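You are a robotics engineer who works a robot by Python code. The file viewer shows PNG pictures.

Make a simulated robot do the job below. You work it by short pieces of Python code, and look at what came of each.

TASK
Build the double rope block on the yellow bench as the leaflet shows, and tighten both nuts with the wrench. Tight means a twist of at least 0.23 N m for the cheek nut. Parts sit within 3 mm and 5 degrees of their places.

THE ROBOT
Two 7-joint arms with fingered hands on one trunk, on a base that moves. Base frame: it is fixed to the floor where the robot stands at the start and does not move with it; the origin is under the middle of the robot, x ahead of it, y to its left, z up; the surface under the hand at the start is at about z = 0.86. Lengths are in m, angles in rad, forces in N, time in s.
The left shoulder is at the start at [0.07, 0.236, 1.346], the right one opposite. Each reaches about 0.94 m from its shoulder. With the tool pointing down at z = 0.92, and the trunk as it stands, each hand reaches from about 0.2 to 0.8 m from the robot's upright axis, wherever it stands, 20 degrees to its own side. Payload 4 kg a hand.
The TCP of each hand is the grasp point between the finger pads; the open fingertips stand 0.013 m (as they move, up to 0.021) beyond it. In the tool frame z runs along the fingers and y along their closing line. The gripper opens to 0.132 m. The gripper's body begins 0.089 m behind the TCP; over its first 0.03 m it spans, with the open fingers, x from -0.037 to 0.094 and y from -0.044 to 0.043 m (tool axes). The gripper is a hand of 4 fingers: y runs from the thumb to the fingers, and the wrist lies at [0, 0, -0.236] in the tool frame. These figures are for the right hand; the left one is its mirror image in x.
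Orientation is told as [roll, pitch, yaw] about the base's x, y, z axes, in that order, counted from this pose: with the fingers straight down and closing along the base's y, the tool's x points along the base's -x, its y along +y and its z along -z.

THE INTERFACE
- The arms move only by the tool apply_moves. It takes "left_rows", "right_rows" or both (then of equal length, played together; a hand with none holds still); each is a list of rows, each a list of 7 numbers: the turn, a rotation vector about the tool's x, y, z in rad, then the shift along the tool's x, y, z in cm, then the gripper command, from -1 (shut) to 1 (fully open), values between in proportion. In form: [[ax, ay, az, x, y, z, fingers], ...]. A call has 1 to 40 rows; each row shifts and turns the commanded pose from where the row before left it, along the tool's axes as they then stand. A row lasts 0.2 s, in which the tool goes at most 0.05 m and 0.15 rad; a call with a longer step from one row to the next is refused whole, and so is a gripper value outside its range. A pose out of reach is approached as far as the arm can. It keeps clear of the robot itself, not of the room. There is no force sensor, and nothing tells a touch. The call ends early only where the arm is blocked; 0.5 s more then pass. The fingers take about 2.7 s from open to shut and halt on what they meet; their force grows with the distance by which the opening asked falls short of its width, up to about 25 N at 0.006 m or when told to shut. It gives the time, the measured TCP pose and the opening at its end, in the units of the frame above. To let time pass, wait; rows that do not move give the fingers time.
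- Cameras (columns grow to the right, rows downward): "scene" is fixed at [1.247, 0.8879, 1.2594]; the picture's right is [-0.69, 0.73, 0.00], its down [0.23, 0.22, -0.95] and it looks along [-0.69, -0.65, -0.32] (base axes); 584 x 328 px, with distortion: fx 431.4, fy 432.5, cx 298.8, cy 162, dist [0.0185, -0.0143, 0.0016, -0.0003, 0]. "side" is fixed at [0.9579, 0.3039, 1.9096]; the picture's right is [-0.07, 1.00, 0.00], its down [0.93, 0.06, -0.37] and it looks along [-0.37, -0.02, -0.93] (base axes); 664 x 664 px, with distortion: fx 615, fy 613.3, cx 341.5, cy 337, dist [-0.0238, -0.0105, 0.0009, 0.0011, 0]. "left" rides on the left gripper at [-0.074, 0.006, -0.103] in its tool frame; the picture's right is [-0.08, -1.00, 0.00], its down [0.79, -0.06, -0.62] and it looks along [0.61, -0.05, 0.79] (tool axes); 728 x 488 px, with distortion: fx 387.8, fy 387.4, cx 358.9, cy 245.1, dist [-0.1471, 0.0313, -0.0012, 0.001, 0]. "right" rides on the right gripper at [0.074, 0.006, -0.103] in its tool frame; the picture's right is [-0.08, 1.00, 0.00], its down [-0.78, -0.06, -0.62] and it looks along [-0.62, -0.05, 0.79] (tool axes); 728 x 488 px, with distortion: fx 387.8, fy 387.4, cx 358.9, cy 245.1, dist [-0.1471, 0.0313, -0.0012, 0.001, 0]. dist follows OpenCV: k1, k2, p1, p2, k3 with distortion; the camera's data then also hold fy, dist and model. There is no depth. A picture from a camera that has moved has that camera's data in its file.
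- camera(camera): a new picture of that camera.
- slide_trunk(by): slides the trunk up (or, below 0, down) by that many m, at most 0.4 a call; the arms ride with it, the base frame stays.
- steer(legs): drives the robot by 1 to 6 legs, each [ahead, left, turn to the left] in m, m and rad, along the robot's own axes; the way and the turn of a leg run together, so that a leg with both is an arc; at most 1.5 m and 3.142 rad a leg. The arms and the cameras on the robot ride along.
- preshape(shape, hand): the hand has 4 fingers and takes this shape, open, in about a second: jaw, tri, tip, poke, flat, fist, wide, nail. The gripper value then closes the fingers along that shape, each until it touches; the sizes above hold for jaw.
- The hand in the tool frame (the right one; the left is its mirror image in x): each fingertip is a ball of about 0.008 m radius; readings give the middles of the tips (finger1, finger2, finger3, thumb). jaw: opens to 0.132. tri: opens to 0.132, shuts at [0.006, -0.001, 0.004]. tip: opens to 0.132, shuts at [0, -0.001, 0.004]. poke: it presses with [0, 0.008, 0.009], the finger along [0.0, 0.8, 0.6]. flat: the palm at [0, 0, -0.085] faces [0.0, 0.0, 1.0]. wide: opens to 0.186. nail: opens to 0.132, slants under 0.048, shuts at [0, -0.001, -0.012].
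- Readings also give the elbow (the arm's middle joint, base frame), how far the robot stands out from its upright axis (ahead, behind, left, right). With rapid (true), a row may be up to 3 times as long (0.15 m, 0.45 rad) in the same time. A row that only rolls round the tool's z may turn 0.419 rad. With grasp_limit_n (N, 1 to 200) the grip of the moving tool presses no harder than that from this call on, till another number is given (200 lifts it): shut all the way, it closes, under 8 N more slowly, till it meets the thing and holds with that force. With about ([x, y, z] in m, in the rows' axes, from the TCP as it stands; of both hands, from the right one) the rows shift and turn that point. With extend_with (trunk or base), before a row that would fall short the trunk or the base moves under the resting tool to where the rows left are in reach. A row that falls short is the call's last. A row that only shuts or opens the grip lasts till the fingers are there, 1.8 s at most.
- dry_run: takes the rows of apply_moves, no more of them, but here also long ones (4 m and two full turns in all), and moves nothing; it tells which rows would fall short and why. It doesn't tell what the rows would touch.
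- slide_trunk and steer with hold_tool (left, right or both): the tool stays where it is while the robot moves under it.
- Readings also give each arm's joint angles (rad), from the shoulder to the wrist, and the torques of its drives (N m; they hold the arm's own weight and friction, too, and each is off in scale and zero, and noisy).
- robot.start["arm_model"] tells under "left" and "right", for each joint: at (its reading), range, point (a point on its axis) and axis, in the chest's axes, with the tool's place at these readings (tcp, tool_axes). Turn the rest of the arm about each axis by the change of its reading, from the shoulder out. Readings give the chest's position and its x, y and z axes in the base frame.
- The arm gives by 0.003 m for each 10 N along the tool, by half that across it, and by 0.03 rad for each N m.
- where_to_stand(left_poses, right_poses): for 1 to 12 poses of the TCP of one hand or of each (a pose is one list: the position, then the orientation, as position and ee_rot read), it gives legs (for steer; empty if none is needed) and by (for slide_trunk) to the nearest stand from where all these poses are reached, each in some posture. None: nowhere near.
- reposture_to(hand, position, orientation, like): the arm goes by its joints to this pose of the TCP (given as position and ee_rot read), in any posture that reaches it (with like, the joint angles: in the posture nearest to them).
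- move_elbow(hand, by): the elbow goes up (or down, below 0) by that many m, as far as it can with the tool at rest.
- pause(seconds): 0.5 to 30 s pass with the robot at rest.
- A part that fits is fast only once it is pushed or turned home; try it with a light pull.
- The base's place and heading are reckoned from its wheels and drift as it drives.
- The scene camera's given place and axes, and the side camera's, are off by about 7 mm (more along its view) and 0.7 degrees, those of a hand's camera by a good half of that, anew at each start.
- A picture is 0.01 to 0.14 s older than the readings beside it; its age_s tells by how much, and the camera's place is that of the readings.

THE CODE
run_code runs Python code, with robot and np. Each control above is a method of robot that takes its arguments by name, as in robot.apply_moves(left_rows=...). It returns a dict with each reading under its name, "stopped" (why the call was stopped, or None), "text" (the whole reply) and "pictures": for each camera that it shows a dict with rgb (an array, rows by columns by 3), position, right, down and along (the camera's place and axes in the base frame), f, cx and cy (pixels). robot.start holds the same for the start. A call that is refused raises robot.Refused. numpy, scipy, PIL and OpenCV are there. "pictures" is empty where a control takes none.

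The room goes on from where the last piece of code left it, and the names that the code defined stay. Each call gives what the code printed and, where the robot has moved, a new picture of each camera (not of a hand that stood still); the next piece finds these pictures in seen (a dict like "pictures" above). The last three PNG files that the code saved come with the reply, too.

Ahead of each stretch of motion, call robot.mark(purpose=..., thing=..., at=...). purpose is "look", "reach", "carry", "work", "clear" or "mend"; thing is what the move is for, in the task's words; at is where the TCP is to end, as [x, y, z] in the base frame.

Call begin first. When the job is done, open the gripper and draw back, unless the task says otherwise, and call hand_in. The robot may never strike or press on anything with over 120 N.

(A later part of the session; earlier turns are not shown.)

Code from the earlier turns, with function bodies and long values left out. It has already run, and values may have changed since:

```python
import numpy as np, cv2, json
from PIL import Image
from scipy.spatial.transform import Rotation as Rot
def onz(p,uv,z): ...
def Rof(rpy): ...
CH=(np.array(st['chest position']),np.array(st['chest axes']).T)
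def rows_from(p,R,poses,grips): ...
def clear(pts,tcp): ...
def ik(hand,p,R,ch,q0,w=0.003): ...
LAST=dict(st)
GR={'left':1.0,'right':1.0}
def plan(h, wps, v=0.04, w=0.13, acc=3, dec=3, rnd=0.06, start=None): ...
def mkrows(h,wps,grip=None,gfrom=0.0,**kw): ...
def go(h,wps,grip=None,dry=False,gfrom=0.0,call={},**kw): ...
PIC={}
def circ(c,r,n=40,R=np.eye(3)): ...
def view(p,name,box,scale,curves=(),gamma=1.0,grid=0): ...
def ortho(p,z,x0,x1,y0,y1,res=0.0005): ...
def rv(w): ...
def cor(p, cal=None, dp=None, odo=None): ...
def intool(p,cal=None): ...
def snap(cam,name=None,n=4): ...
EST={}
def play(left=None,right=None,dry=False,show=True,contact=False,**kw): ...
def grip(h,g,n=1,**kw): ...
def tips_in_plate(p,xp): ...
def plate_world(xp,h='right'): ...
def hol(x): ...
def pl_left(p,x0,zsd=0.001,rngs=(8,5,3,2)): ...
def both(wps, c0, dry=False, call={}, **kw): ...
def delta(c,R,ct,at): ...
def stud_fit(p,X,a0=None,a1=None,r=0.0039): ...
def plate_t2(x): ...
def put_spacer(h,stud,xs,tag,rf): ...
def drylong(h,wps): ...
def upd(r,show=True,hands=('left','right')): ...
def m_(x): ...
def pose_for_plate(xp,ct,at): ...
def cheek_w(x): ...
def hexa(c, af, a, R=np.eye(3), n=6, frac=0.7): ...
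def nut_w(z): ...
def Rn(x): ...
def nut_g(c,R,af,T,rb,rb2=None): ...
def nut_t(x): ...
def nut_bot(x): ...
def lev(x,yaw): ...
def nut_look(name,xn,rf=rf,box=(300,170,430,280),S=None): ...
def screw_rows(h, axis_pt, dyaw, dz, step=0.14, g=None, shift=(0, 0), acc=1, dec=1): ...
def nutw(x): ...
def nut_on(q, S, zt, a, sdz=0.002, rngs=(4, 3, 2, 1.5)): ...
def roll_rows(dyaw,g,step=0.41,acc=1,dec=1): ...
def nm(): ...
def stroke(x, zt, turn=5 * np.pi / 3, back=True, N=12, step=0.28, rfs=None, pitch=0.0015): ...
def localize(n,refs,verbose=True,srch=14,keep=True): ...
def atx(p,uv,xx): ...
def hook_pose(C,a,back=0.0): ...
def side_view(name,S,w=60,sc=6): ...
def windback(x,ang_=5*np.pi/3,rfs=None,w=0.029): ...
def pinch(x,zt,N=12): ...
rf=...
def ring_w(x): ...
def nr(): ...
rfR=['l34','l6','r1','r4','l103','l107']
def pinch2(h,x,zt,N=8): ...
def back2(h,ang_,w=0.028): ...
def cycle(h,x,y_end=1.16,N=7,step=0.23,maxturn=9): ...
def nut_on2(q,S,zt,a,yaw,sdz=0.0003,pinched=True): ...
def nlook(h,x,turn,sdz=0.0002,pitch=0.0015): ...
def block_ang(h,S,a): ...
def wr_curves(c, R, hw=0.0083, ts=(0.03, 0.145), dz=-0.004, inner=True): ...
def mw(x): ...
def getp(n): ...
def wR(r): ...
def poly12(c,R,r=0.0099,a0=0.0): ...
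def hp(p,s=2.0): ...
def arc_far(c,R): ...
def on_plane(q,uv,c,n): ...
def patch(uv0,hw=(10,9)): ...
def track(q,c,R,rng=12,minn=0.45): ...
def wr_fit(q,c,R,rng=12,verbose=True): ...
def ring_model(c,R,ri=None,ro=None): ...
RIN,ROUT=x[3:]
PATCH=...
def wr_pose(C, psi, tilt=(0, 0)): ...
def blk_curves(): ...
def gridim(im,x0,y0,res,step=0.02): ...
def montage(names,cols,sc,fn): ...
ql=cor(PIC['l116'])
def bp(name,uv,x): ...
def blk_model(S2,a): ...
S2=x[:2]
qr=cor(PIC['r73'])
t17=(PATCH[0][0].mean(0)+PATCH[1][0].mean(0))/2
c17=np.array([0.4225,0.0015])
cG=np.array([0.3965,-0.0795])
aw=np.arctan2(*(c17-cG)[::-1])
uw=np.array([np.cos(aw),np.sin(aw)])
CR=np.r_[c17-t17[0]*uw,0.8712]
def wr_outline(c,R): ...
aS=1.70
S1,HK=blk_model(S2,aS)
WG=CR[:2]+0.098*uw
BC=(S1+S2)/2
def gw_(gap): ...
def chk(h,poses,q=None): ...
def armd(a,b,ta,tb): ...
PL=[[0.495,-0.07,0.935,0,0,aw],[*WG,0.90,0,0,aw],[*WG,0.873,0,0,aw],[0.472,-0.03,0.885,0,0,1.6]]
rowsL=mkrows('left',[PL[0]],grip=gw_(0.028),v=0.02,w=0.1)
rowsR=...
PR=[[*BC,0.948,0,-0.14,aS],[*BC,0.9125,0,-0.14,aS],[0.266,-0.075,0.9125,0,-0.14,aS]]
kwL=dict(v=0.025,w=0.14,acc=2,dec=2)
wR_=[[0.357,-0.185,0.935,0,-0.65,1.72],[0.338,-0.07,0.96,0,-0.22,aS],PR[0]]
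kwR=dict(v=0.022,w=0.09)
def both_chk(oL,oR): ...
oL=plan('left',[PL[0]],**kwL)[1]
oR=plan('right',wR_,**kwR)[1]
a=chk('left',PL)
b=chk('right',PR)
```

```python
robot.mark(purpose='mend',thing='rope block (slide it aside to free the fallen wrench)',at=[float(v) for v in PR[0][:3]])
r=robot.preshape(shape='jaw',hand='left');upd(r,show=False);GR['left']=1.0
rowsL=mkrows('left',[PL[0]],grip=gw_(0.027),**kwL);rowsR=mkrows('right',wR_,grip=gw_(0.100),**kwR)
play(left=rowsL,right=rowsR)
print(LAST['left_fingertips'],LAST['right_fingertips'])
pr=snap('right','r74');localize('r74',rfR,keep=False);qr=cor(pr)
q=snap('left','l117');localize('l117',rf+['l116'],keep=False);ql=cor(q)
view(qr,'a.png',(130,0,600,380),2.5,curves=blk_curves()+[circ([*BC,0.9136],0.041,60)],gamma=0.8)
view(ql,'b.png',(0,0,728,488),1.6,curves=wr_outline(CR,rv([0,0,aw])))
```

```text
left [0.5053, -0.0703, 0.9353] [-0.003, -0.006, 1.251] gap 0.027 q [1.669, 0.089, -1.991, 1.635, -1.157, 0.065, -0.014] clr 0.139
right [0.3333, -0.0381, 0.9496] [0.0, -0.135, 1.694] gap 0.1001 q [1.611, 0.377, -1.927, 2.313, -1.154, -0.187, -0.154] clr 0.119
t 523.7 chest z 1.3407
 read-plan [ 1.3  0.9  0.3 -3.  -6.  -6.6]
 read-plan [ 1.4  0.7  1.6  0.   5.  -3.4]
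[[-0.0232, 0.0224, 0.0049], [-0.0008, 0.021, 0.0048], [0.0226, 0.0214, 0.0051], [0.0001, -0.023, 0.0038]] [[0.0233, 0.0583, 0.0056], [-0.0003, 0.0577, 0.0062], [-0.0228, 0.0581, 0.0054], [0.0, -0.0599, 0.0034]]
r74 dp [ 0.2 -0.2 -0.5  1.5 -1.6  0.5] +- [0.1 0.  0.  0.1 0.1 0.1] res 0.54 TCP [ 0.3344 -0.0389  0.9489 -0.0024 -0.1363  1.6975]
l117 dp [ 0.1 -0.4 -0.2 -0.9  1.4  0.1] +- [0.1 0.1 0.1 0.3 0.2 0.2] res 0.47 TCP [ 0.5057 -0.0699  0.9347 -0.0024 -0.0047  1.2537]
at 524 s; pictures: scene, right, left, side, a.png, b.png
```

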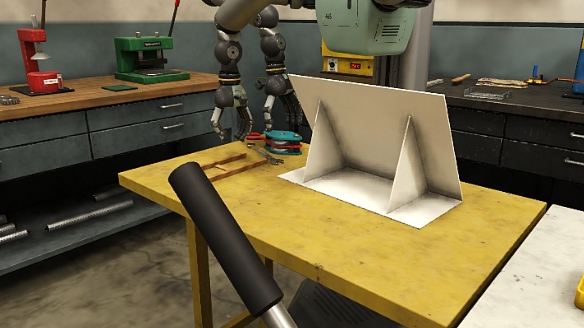

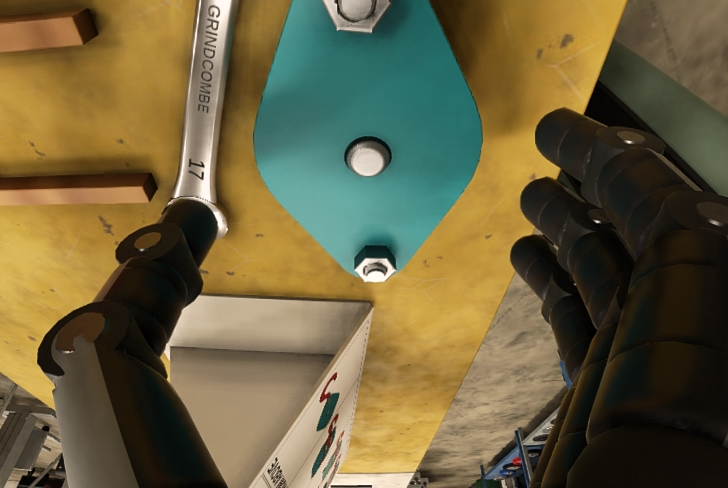

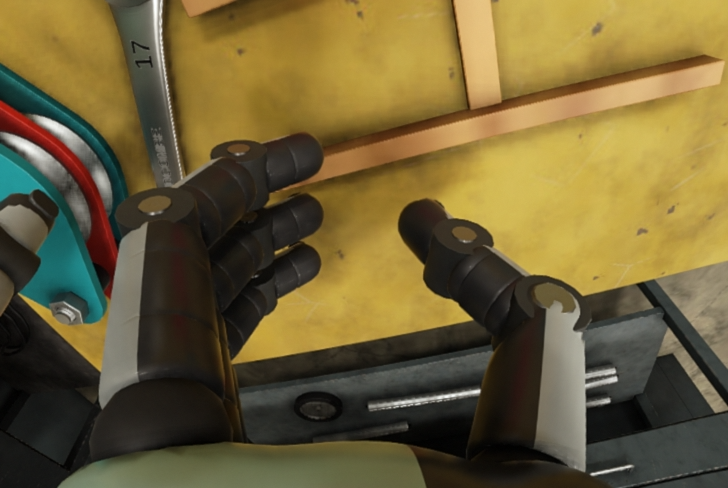

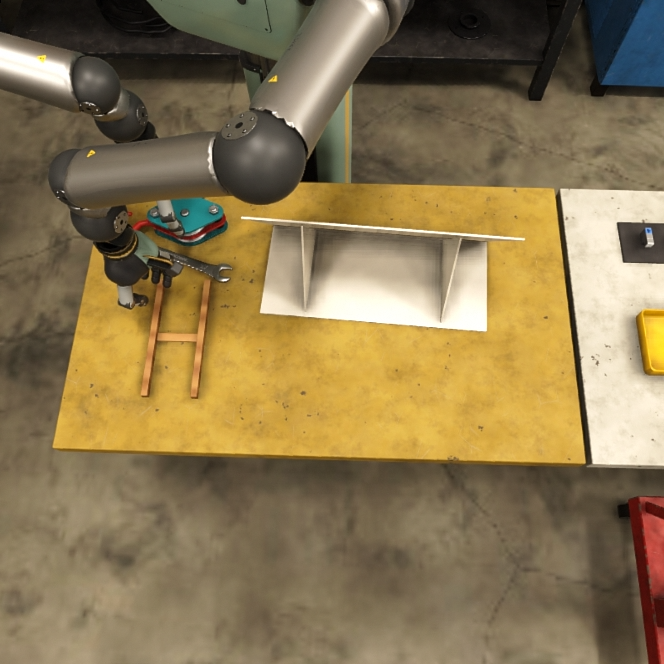

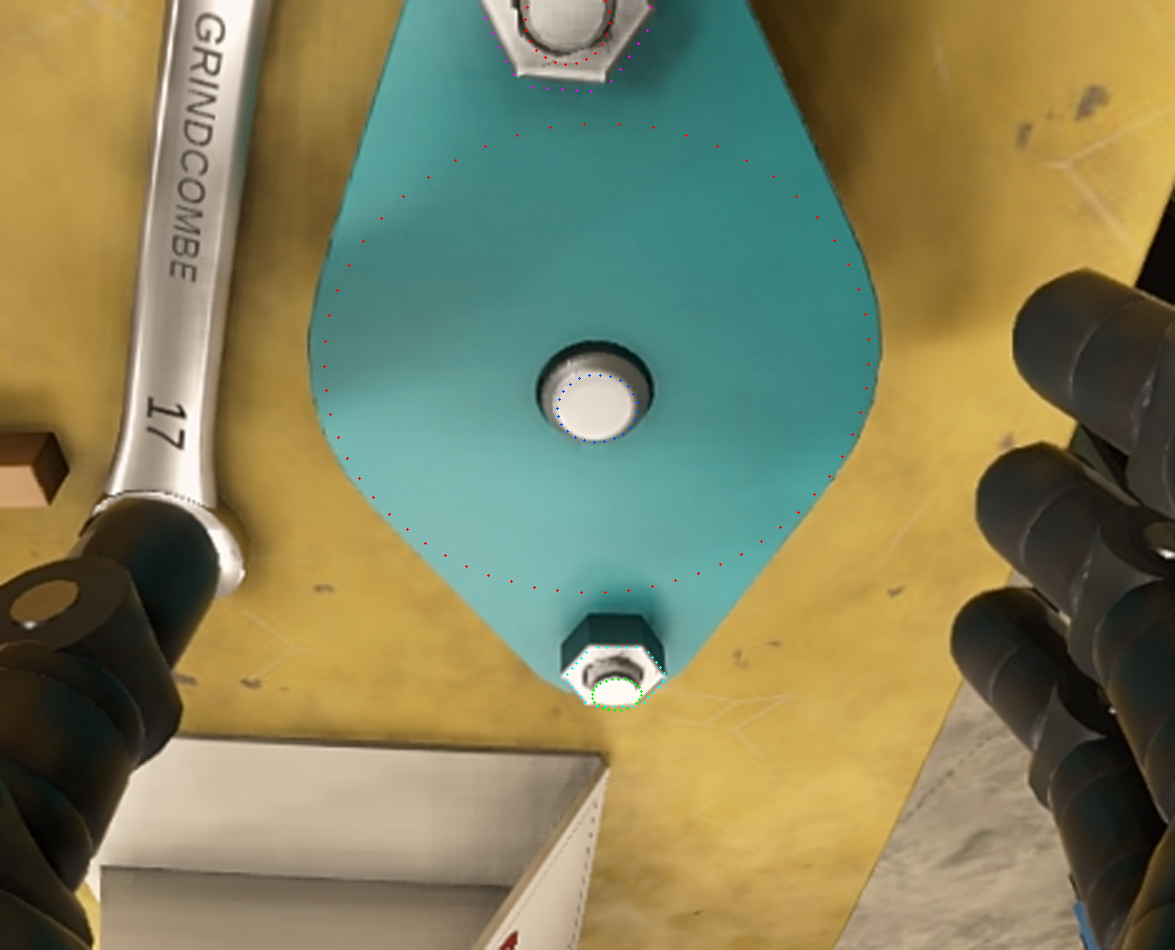

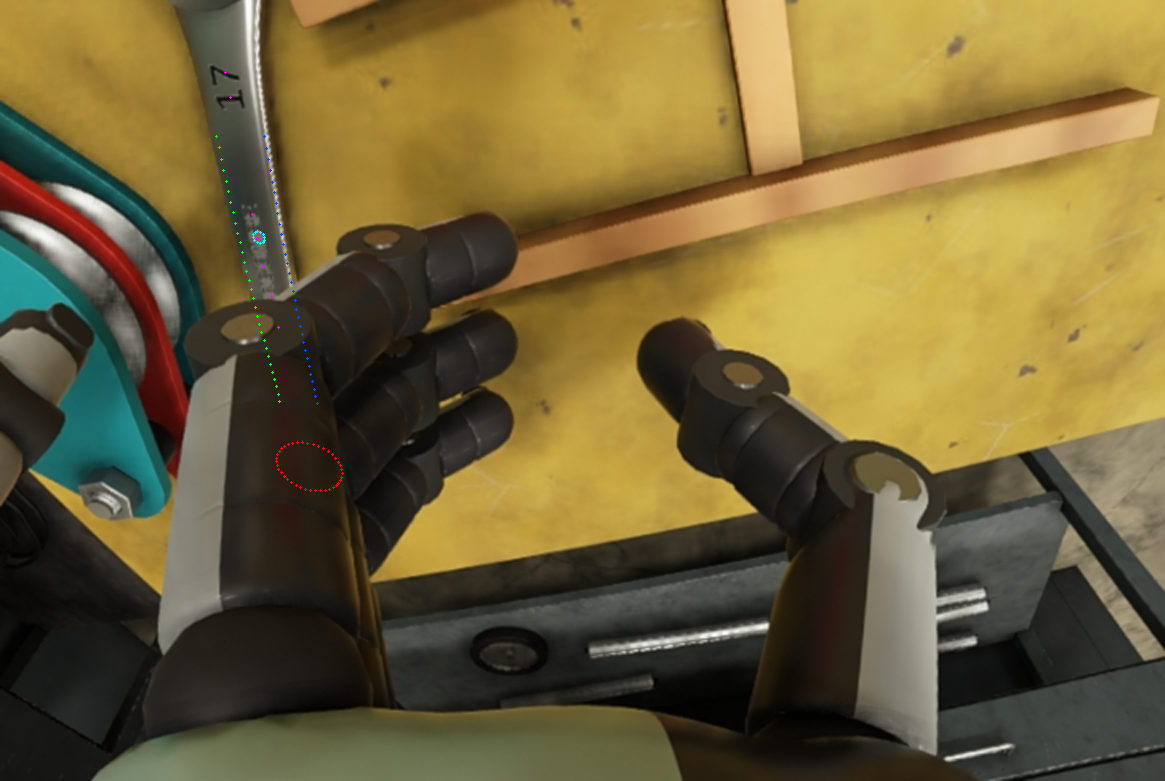

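```python
BC=np.array([0.3329,-0.0388])
Tg=np.array([BC[0],BC[1]-0.0007,0.9125,0,-0.14,aS])
robot.mark(purpose='mend',thing='rope block (slide it aside to free the fallen wrench)',at=[float(v) for v in Tg[:3]])
go('right',[Tg],v=0.012,acc=1,dec=2,call=dict(show=False))
grip('right',-1.0,1,grasp_limit_n=10)
print(LAST['right_fingertips'],LAST['right_joint torques'])
pr=snap('right','r75');localize('r75',rfR+['r74'],keep=False);qr=cor(pr)
S1,HK=blk_model(S2,aS)
view(qr,'a.png',(130,60,600,420),2.5,curves=blk_curves()+[circ([*BC,0.9136],0.043,60)],gamma=0.7)
```

```text
right [0.3295, -0.0381, 0.9117] [-0.005, -0.142, 1.707] gap 0.0734 q [1.525, 0.375, -1.984, 2.257, -1.11, -0.279, -0.239] clr 0.117
t 527.1 chest z 1.3408
 read-plan [-2.1  1.7 -1.1 -4.2 -3.2  7. ]
[[0.0224, 0.0422, 0.0068], [-0.0003, 0.0454, 0.0057], [-0.0234, 0.0404, 0.0048], [0.0, -0.0519, 0.0042]] [22.36, 1.56, 4.18, 0.14, -0.57, 0.05, -0.12]
r75 dp [ 0.7  0.5 -0.8 -0.5 -0.9 -0.8] +- [0.  0.  0.  0.  0.1 0.1] res 0.63 TCP [ 0.3308 -0.0379  0.9111 -0.0056 -0.1428  1.7078]
at 527 s; pictures: scene, right, side, a.png
```

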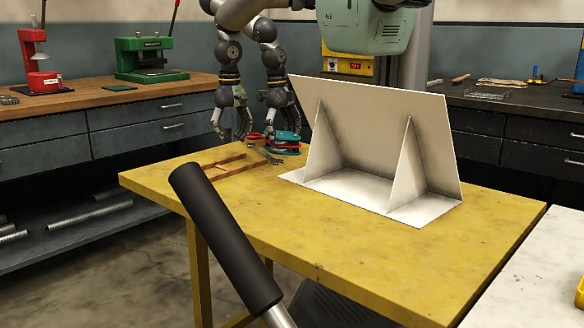

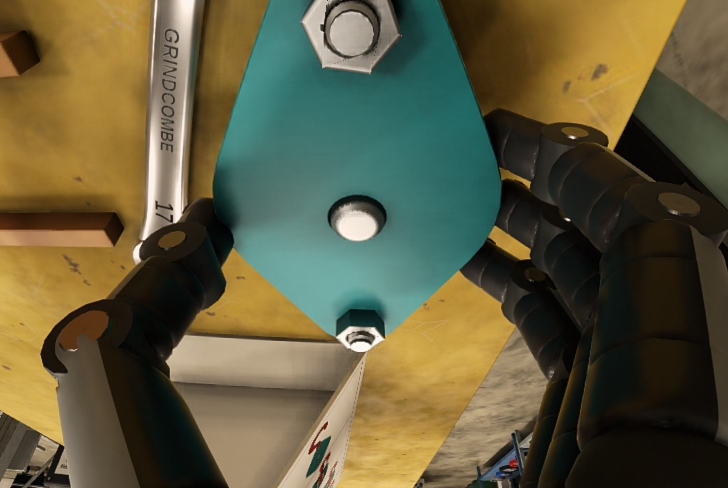

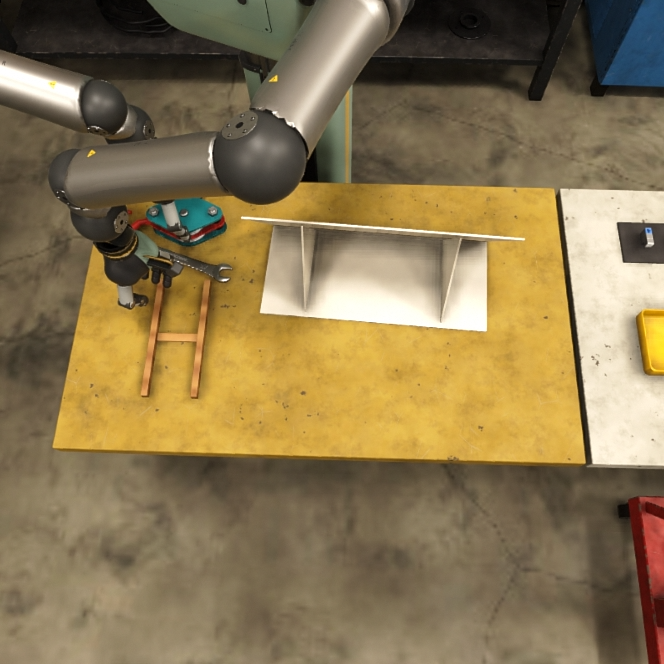

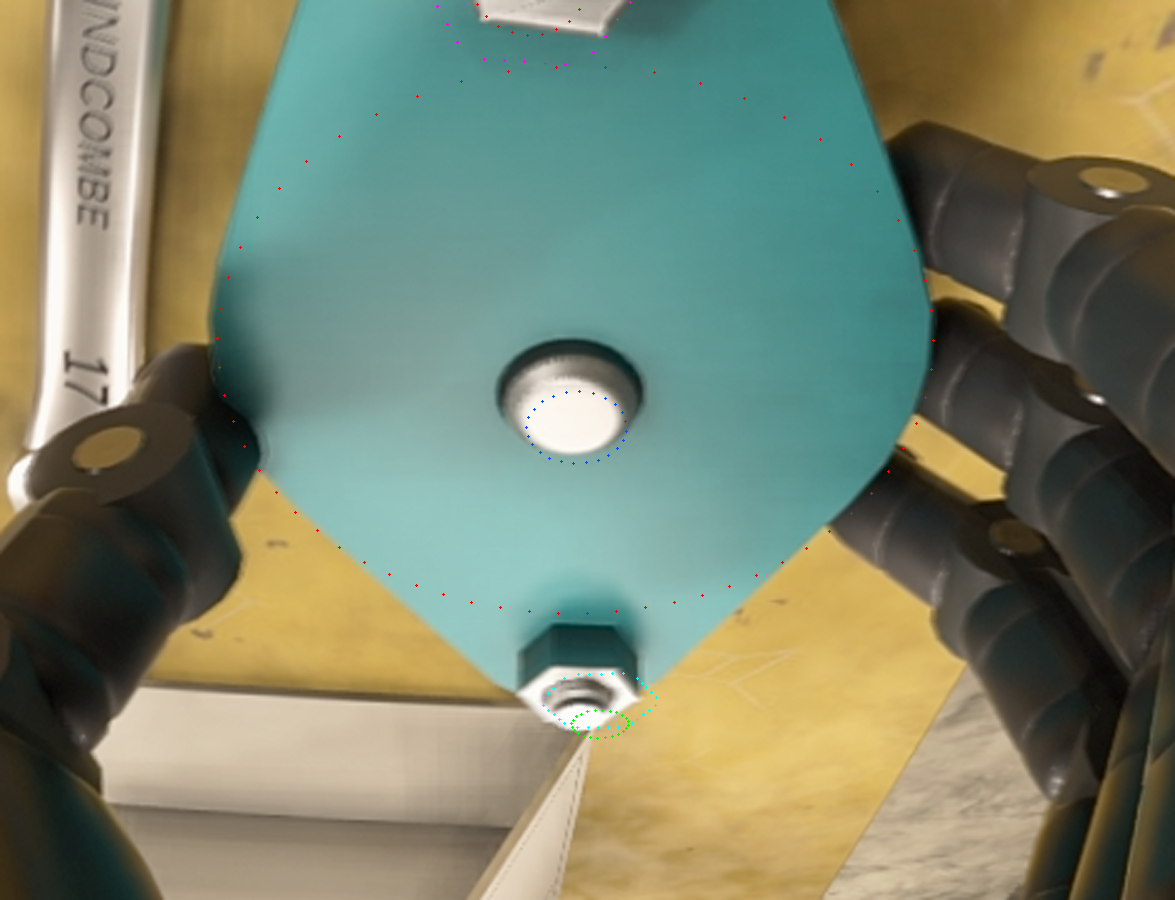

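```python
eR=EST['right'].copy();Tr=eR.copy();Tr[:2]=[0.263,-0.074]
Tl=np.array([WG[0],WG[1],0.897,0,0,aw])
rowsR=mkrows('right',[Tr],v=0.014,acc=2,dec=2);rowsL=mkrows('left',[[0.44,-0.053,0.915,0,0,aw],Tl],v=0.016,acc=4,dec=2)
print(len(rowsL),len(rowsR))
robot.mark(purpose='mend',thing='rope block aside, and reach for the fallen wrench',at=[float(v) for v in Tl[:3]])
play(left=rowsL,right=rowsR)
print(LAST['right_fingertips'])
q=snap('left','l118');localize('l118',rf+['l116','l117'],keep=False);ql=cor(q)
pr=snap('right','r76');localize('r76',rfR+['r74','r75'],keep=False)
view(ql,'a.png',(0,0,728,488),1.6,curves=wr_outline(CR,rv([0,0,aw])))
```

```text
10 8
left [0.4078, -0.0447, 0.8974] [0.0, 0.003, 1.26] gap 0.027 q [1.566, 0.07, -1.997, 1.876, -1.161, -0.133, 0.234] clr 0.098
right [0.2637, -0.0744, 0.9114] [-0.007, -0.146, 1.701] gap 0.0534 q [1.496, 0.517, -2.056, 2.456, -1.117, -0.421, -0.211] clr 0.166
t 529.9 chest z 1.3417
 read-plan [ 0.6 -0.5  0.4  0.   3.   2.4]
 read-plan [ 1.7  0.1  0.3 -1.4 -3.2 -4.1]
[[0.0227, 0.036, 0.0057], [0.0005, 0.0248, 0.007], [-0.0233, 0.0081, 0.0062], [0.0001, -0.0528, 0.005]]
l118 dp [-0.3  0.3 -1.2 -0.9  1.8 -0.6] +- [0.1 0.  0.  0.2 0.2 0.2] res 0.49 TCP [ 0.4076 -0.0436  0.8969  0.0018  0.0045  1.2618]
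r76 dp [ 0.   0.7  0.7 -1.3  1.4  1.1] +- [0.  0.1 0.1 0.1 0.2 0.1] res 0.74 TCP [ 0.2647 -0.0733  0.9123 -0.0047 -0.144   1.703 ]
at 533 s; pictures: scene, right, left, side, a.png
```

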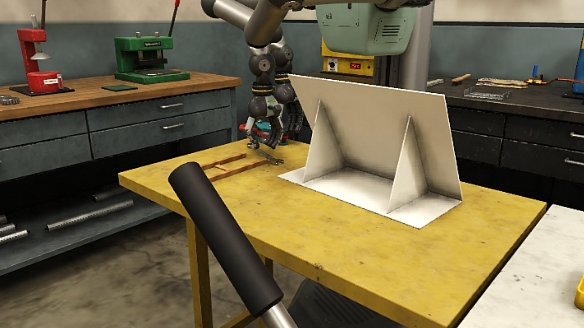

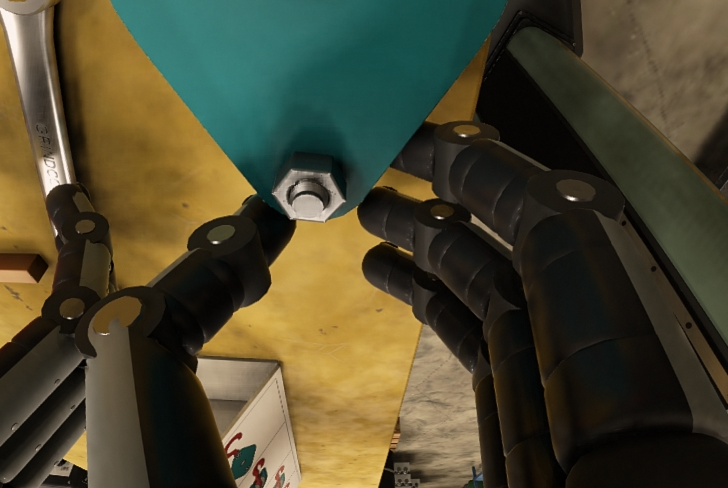

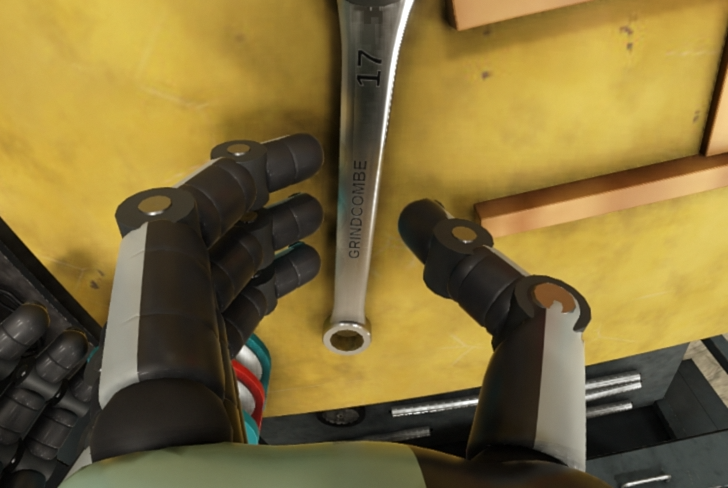

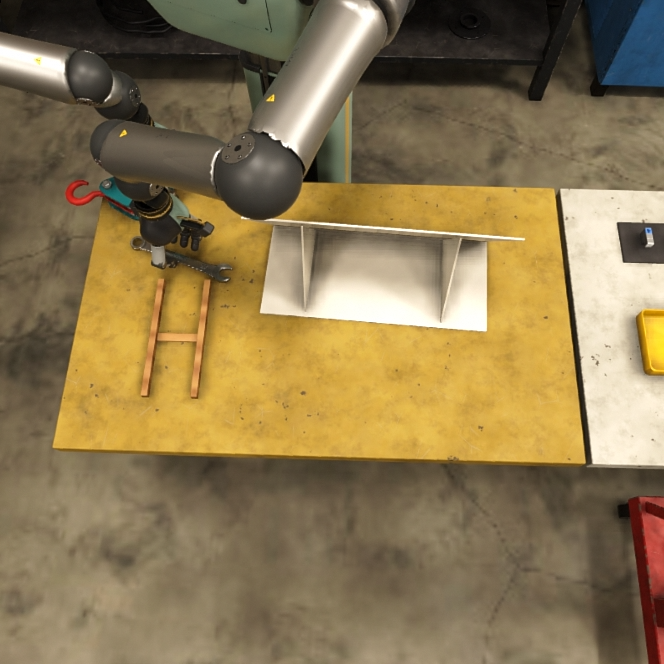

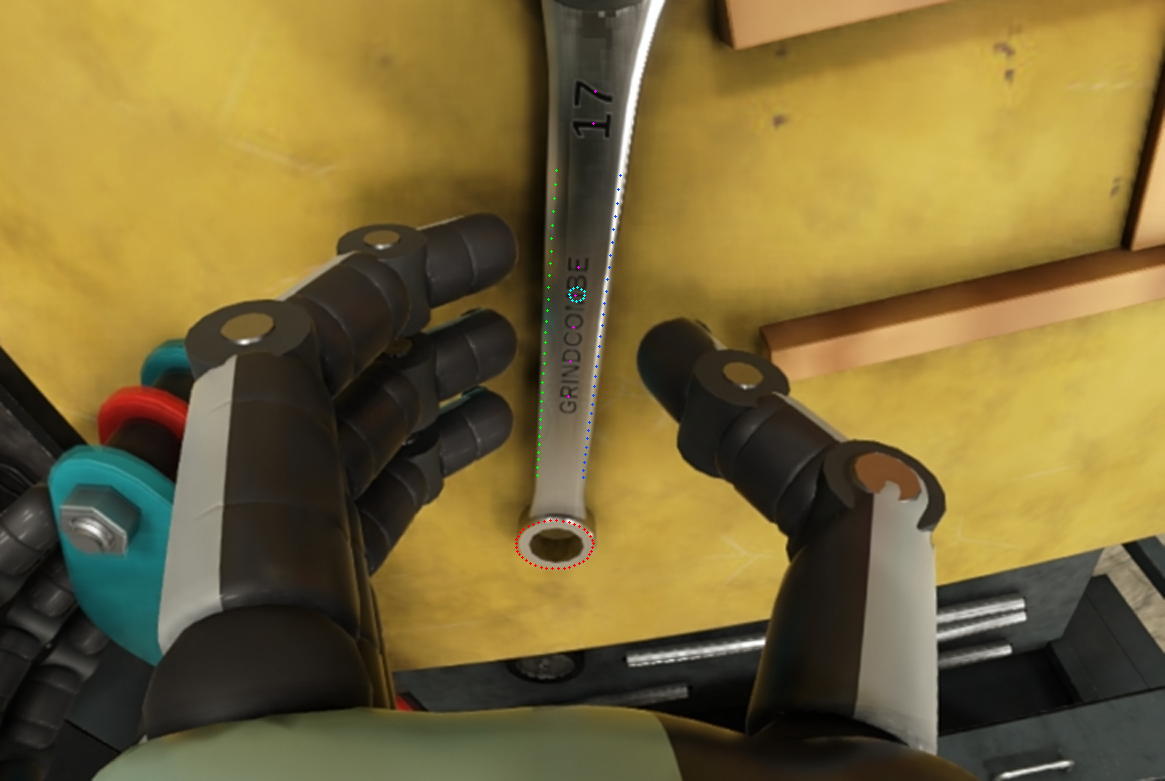

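```python
robot.mark(purpose='mend',thing='rope block (stop squeezing it out)',at=[float(v) for v in EST['right'][:3]])
grip('right',gw_(0.10),1,grasp_limit_n=10)
print(LAST['right_fingertips'])
pr=snap('right','r77');localize('r77',rfR+['r74','r75','r76'],keep=False);qr=cor(pr)
q=snap('left','l119');localize('l119',rf+['l116','l117','l118'],keep=False);ql=cor(q)
s=snap('side','s8');view(s,'b.png',(40,150,260,320),5,grid=20)
Image.fromarray(gridim(ortho(qr,0.9136,0.18,0.38,-0.17,0.0,0.0002),0.18,-0.17,0.0002,0.01)).save('a.png')
Image.fromarray(gridim(ortho(cor(s),0.8867,0.15,0.45,-0.32,0.0,0.0004),0.15,-0.32,0.0004,0.02)).save('c.png')
```

```text
right [0.2641, -0.0753, 0.912] [-0.002, -0.141, 1.697] gap 0.0996 q [1.504, 0.513, -2.053, 2.457, -1.124, -0.412, -0.201] clr 0.167
t 535.2 chest z 1.3417
 read-plan [ 0.4 -1.5 -0.3  2.7  3.  -3.3]
[[0.0228, 0.0582, 0.0056], [-0.0003, 0.0579, 0.0063], [-0.023, 0.0584, 0.0068], [-0.0005, -0.0584, 0.0035]]
r77 dp [-0.3  0.8  0.2 -0.7  0.3  1.6] +- [0.  0.  0.  0.  0.1 0.1] res 0.68 TCP [ 0.2646 -0.075   0.9123 -0.0025 -0.1405  1.702 ]
l119 dp [ 0.5 -0.2 -0.2 -0.7  1.4 -0.1] +- [0.  0.  0.  0.2 0.1 0.1] res 0.45 TCP [ 0.4083 -0.0441  0.8972  0.0018  0.0042  1.262 ]
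at 535 s; pictures: scene, right, side, b.png, a.png, c.png
```

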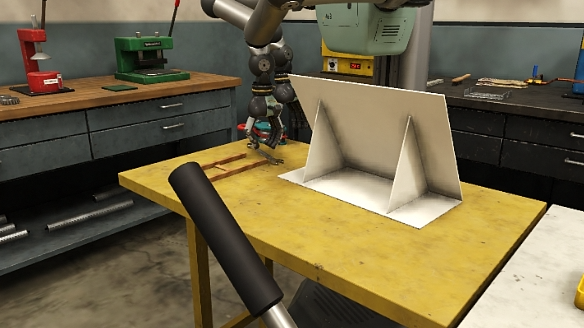

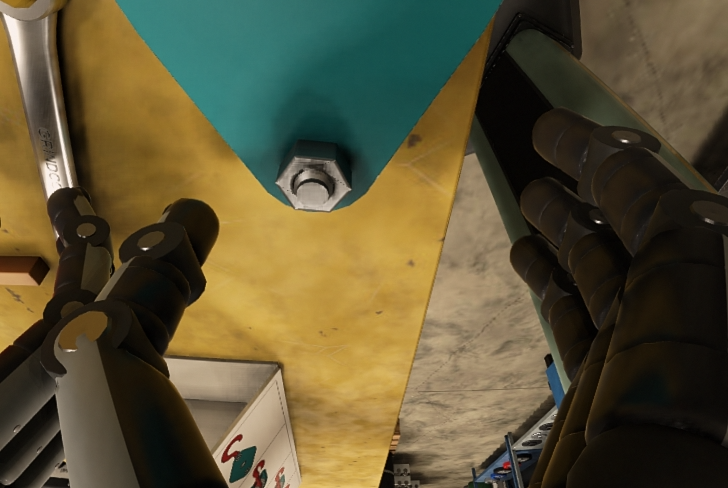

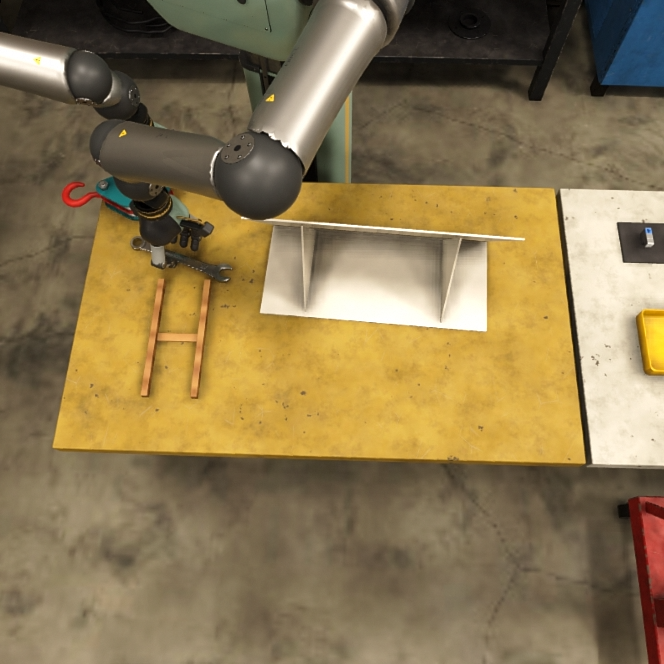

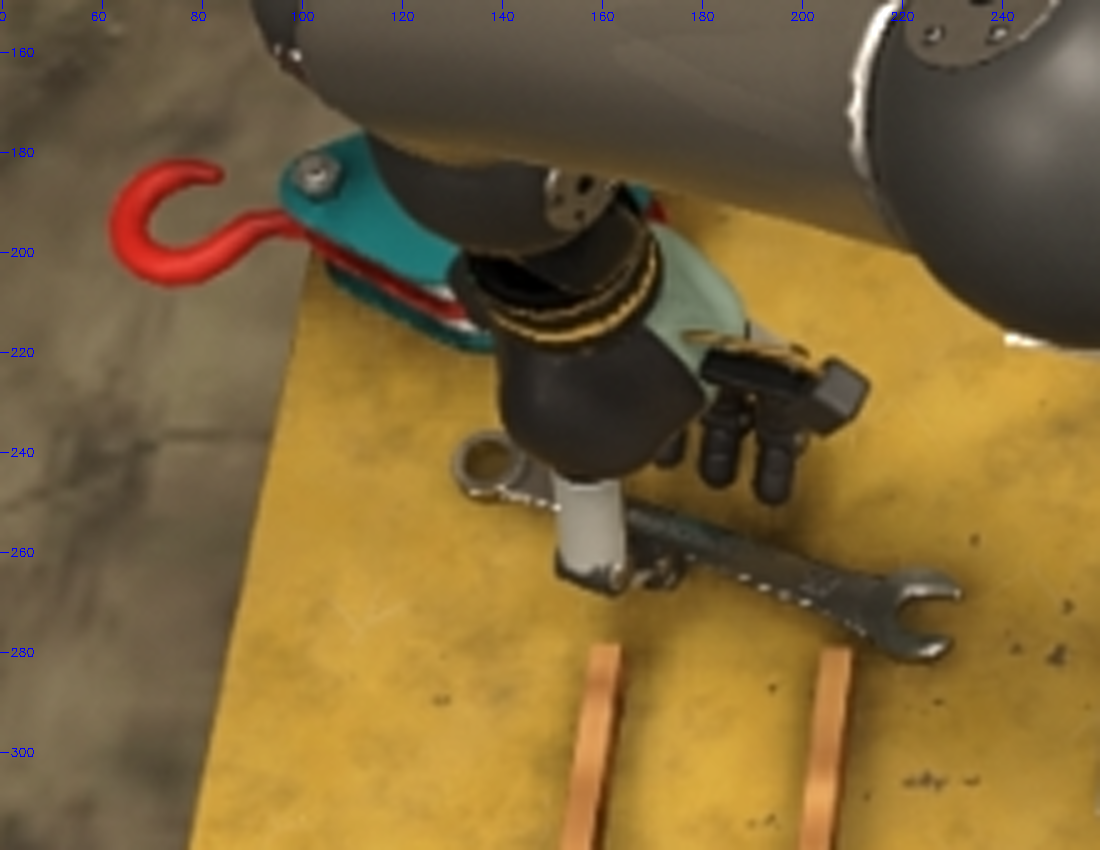

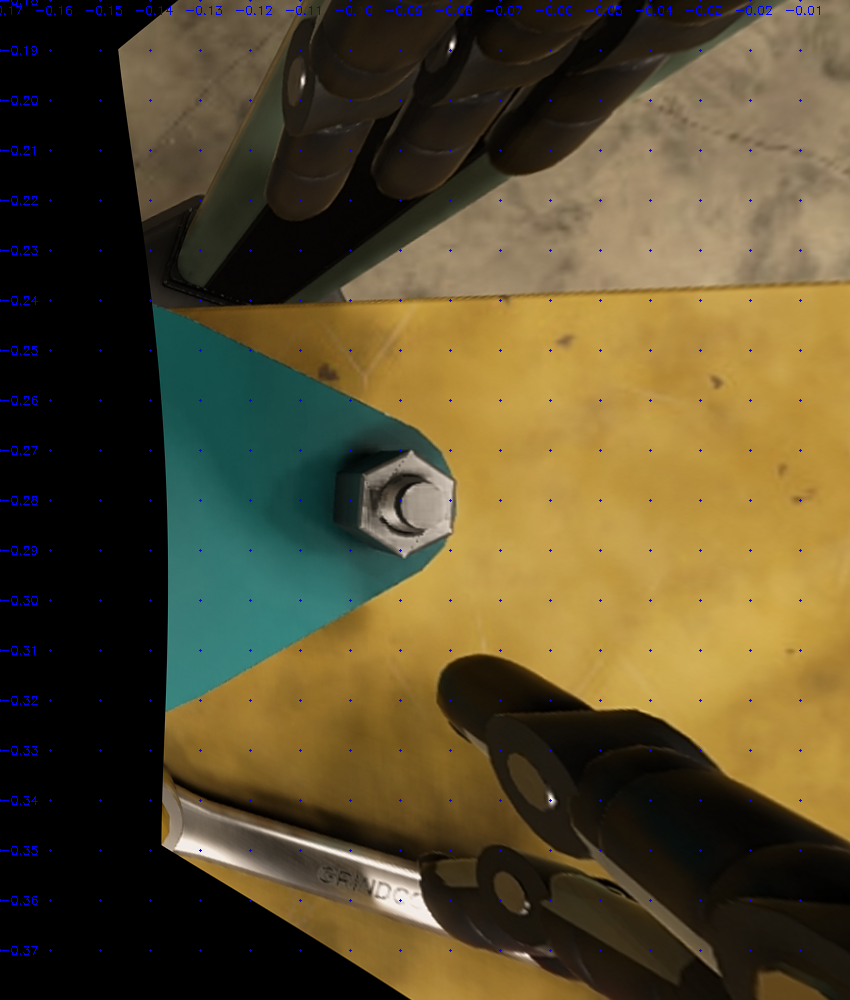

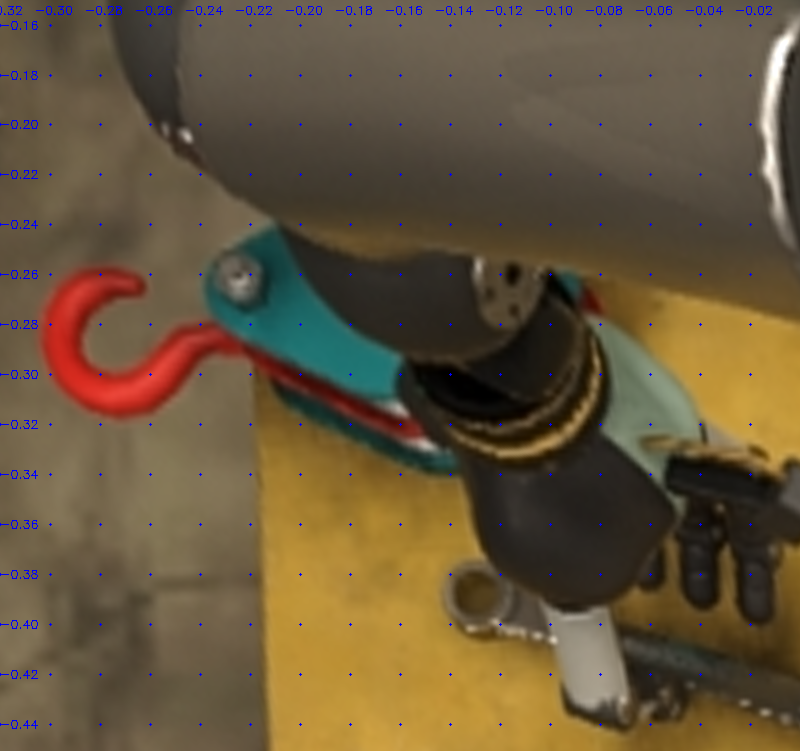

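```python
eL=EST['left'];RL=Rof(eL[3:])
cW,RW=wr_fit(intool(PIC['l119']),RL.T@(CR-eL[:3]),RL.T@rv([0,0,aw]),rng=4)
print('world ring',eL[:3]+RL@cW,Rot.from_matrix(RL@RW).as_euler('xyz'),'balance in tool',cW+RW@[0.098,0,-0.0063])
x=stud_fit(PIC['r77'],np.array([0.2805,-0.094,0.9254]));print(x)
print(onz(cor(PIC['r77']),[[313,191]],0.9254))
```

```text
ring top [ 0.0979 -0.0001  0.027 ] rot [ 0.    -0.001 -0.004] +- [0.0002 0.0001 0.0004 0.0108 0.003  0.0007] ncc [0.9, 0.87, 0.69, 0.88, 0.87, 0.88, 0.95] res 0.11
world ring [ 0.3786 -0.1375  0.8706] [0.0013 0.0028 1.266 ] balance in tool [-0.0001  0.0003  0.0332]
fit [ 0.2799 -0.0944  0.0042] +- [0.0001 0.0001 0.0001] n 23 res px 0.46
[ 0.2799 -0.0944  0.0042]
[ 0.2796 -0.0959  0.9254]
at 535 s; pictures: none, as the robot has not moved
```

```python
e=EST['left'].copy();RL=Rof(e[3:])
Tl=np.r_[e[:3]+RL@[0,0.0008,0.0255],0,0,1.266]
robot.mark(purpose='mend',thing='wrench (pick it up again)',at=[float(v) for v in Tl[:3]])
go('left',[Tl],v=0.009,acc=1,dec=2)
print(LAST['left_fingertips'],LAST['left_joint torques'])
q=snap('left','l120');cW,RW=wr_fit(intool(q),cW-[0,0.0008,0.0255],RW,rng=5)
print('handle centre in tool',cW+RW@[0.098,0,-0.0063])
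view(q,'a.png',(200,100,520,430),3,gamma=0.7)
```

```text
left [0.4068, -0.0453, 0.8741] [-0.006, -0.002, 1.261] gap 0.0277 q [1.534, 0.045, -2.042, 1.831, -1.124, -0.161, 0.211] clr 0.082
t 536.5 chest z 1.3405
 read-plan [ 0.3 -0.4  2.4 -6.  -2.  -2.4]
[[-0.0228, 0.0209, 0.0053], [-0.0008, 0.021, 0.0048], [0.0226, 0.0214, 0.0051], [0.0001, -0.023, 0.0038]] [14.65, 0.3, 6.28, 1.19, 0.26, 0.14, -0.04]
ring top [ 0.0975 -0.001   0.0029] rot [-0.007  0.003 -0.004] +- [0.0002 0.0001 0.0003 0.0093 0.0024 0.0007] ncc [0.92, 0.92, 0.71, 0.88, 0.88, 0.91, 0.97] res 0.43
handle centre in tool [-0.0004 -0.0006  0.0095]
at 537 s; pictures: scene, left, side, a.png
```

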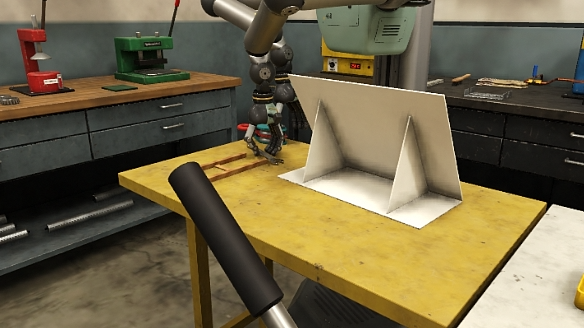

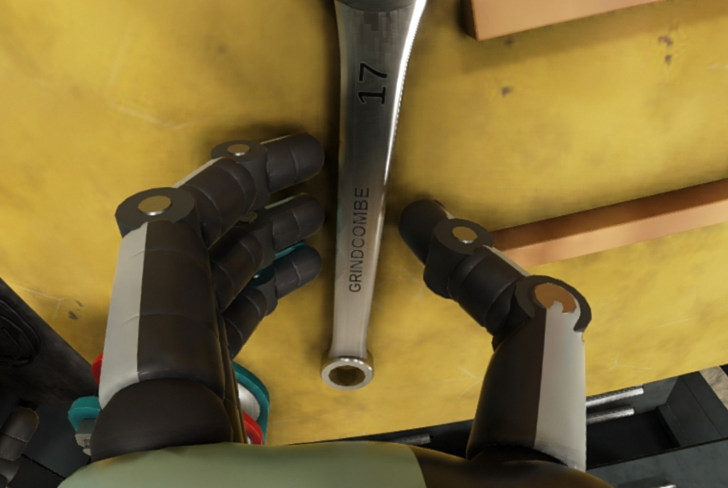

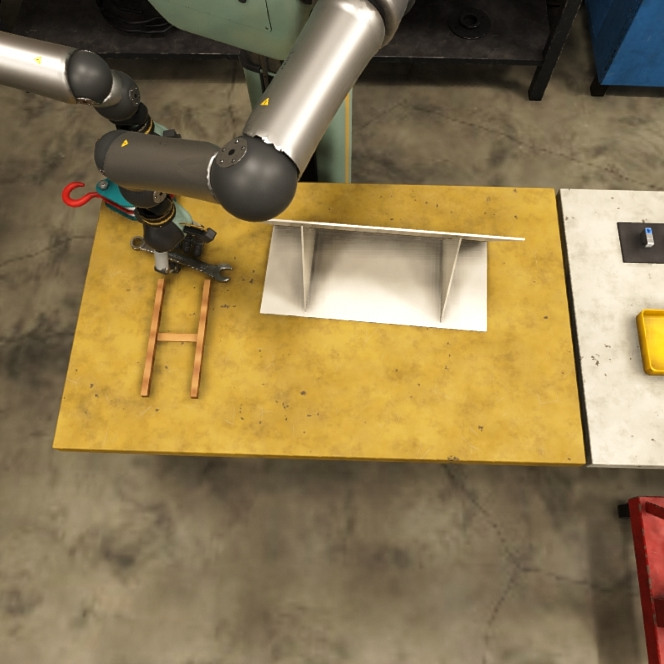

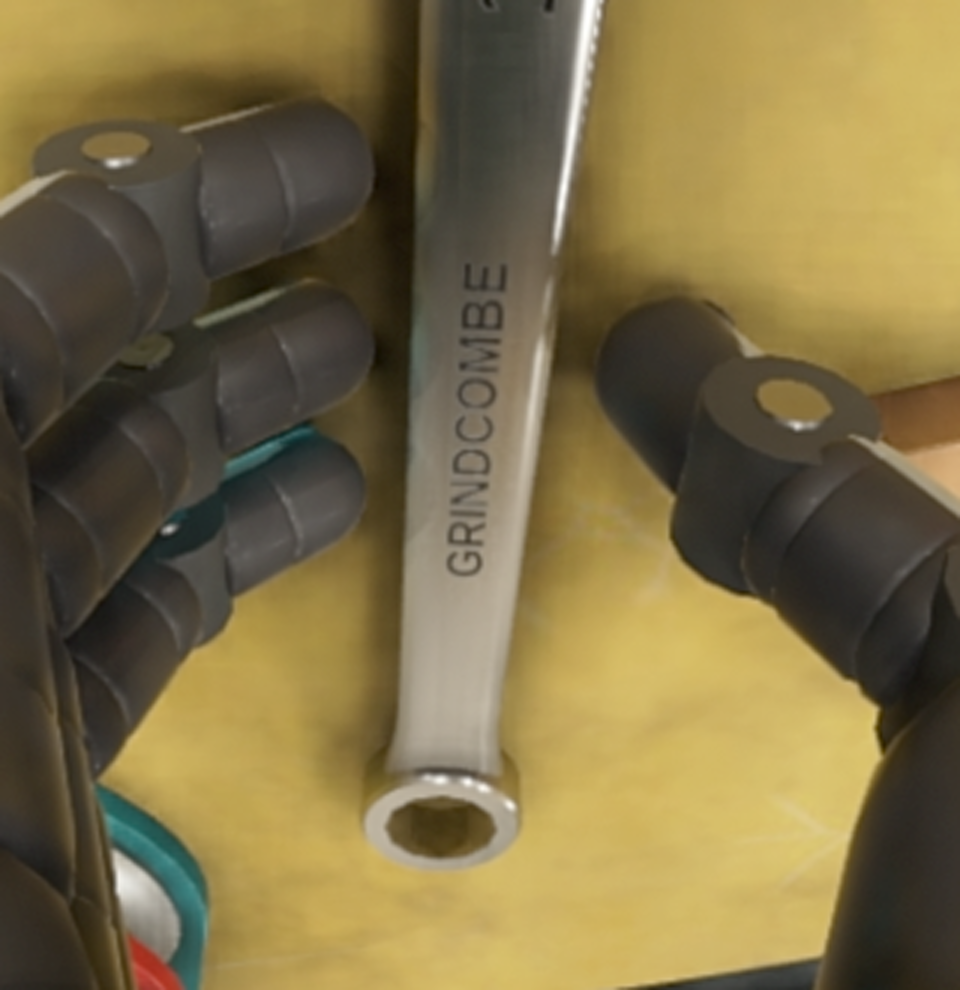

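```python
grip('left',-1.0,1,grasp_limit_n=8)
print(LAST['left_fingertips'],LAST['left_joint torques'])
e=EST['left'].copy();R_=Rof(e[3:])
ps=[(e[:3]+[0,0,d],R_) for d in(0.003,0.009,0.016,0.021,0.024)]
play(left=rows_from(e[:3],R_,ps,[-1.0]*len(ps)))
print(LAST['left_fingertips'],LAST['left_joint torques'])
q=snap('left','l121',n=2)
view(q,'a.png',(200,100,520,430),3,gamma=0.7)
```

```text
left [0.4072, -0.0467, 0.8745] [-0.007, -0.004, 1.26] gap 0.019 q [1.534, 0.045, -2.042, 1.833, -1.124, -0.164, 0.215] clr 0.082
t 537.2 chest z 1.3403
 read-plan [ 0.6 -1.6  1.8 -4.6 -3.2 -2.4]
[[-0.0233, 0.0158, 0.0056], [0.0002, 0.0163, 0.0047], [0.0231, 0.0156, 0.0046], [-0.0006, -0.0194, 0.0052]] [14.31, -0.39, 5.74, 1.85, 0.14, 0.4, -0.07]
left [0.4072, -0.0451, 0.8959] [-0.003, -0.004, 1.259] gap 0.0 q [1.573, 0.058, -2.007, 1.869, -1.157, -0.129, 0.239] clr 0.099
t 538.7 chest z 1.3413
 read-plan [ 0.3  0.6 -1.5  1.2 -1.9 -2.5]
[[-0.0233, 0.006, 0.0046], [0.0002, 0.0059, 0.0058], [0.0231, 0.0056, 0.0049], [-0.0009, -0.0087, 0.0042]] [16.97, 0.4, 8.4, 0.76, 0.08, 0.06, -0.09]
at 539 s; pictures: scene, left, side, a.png
```

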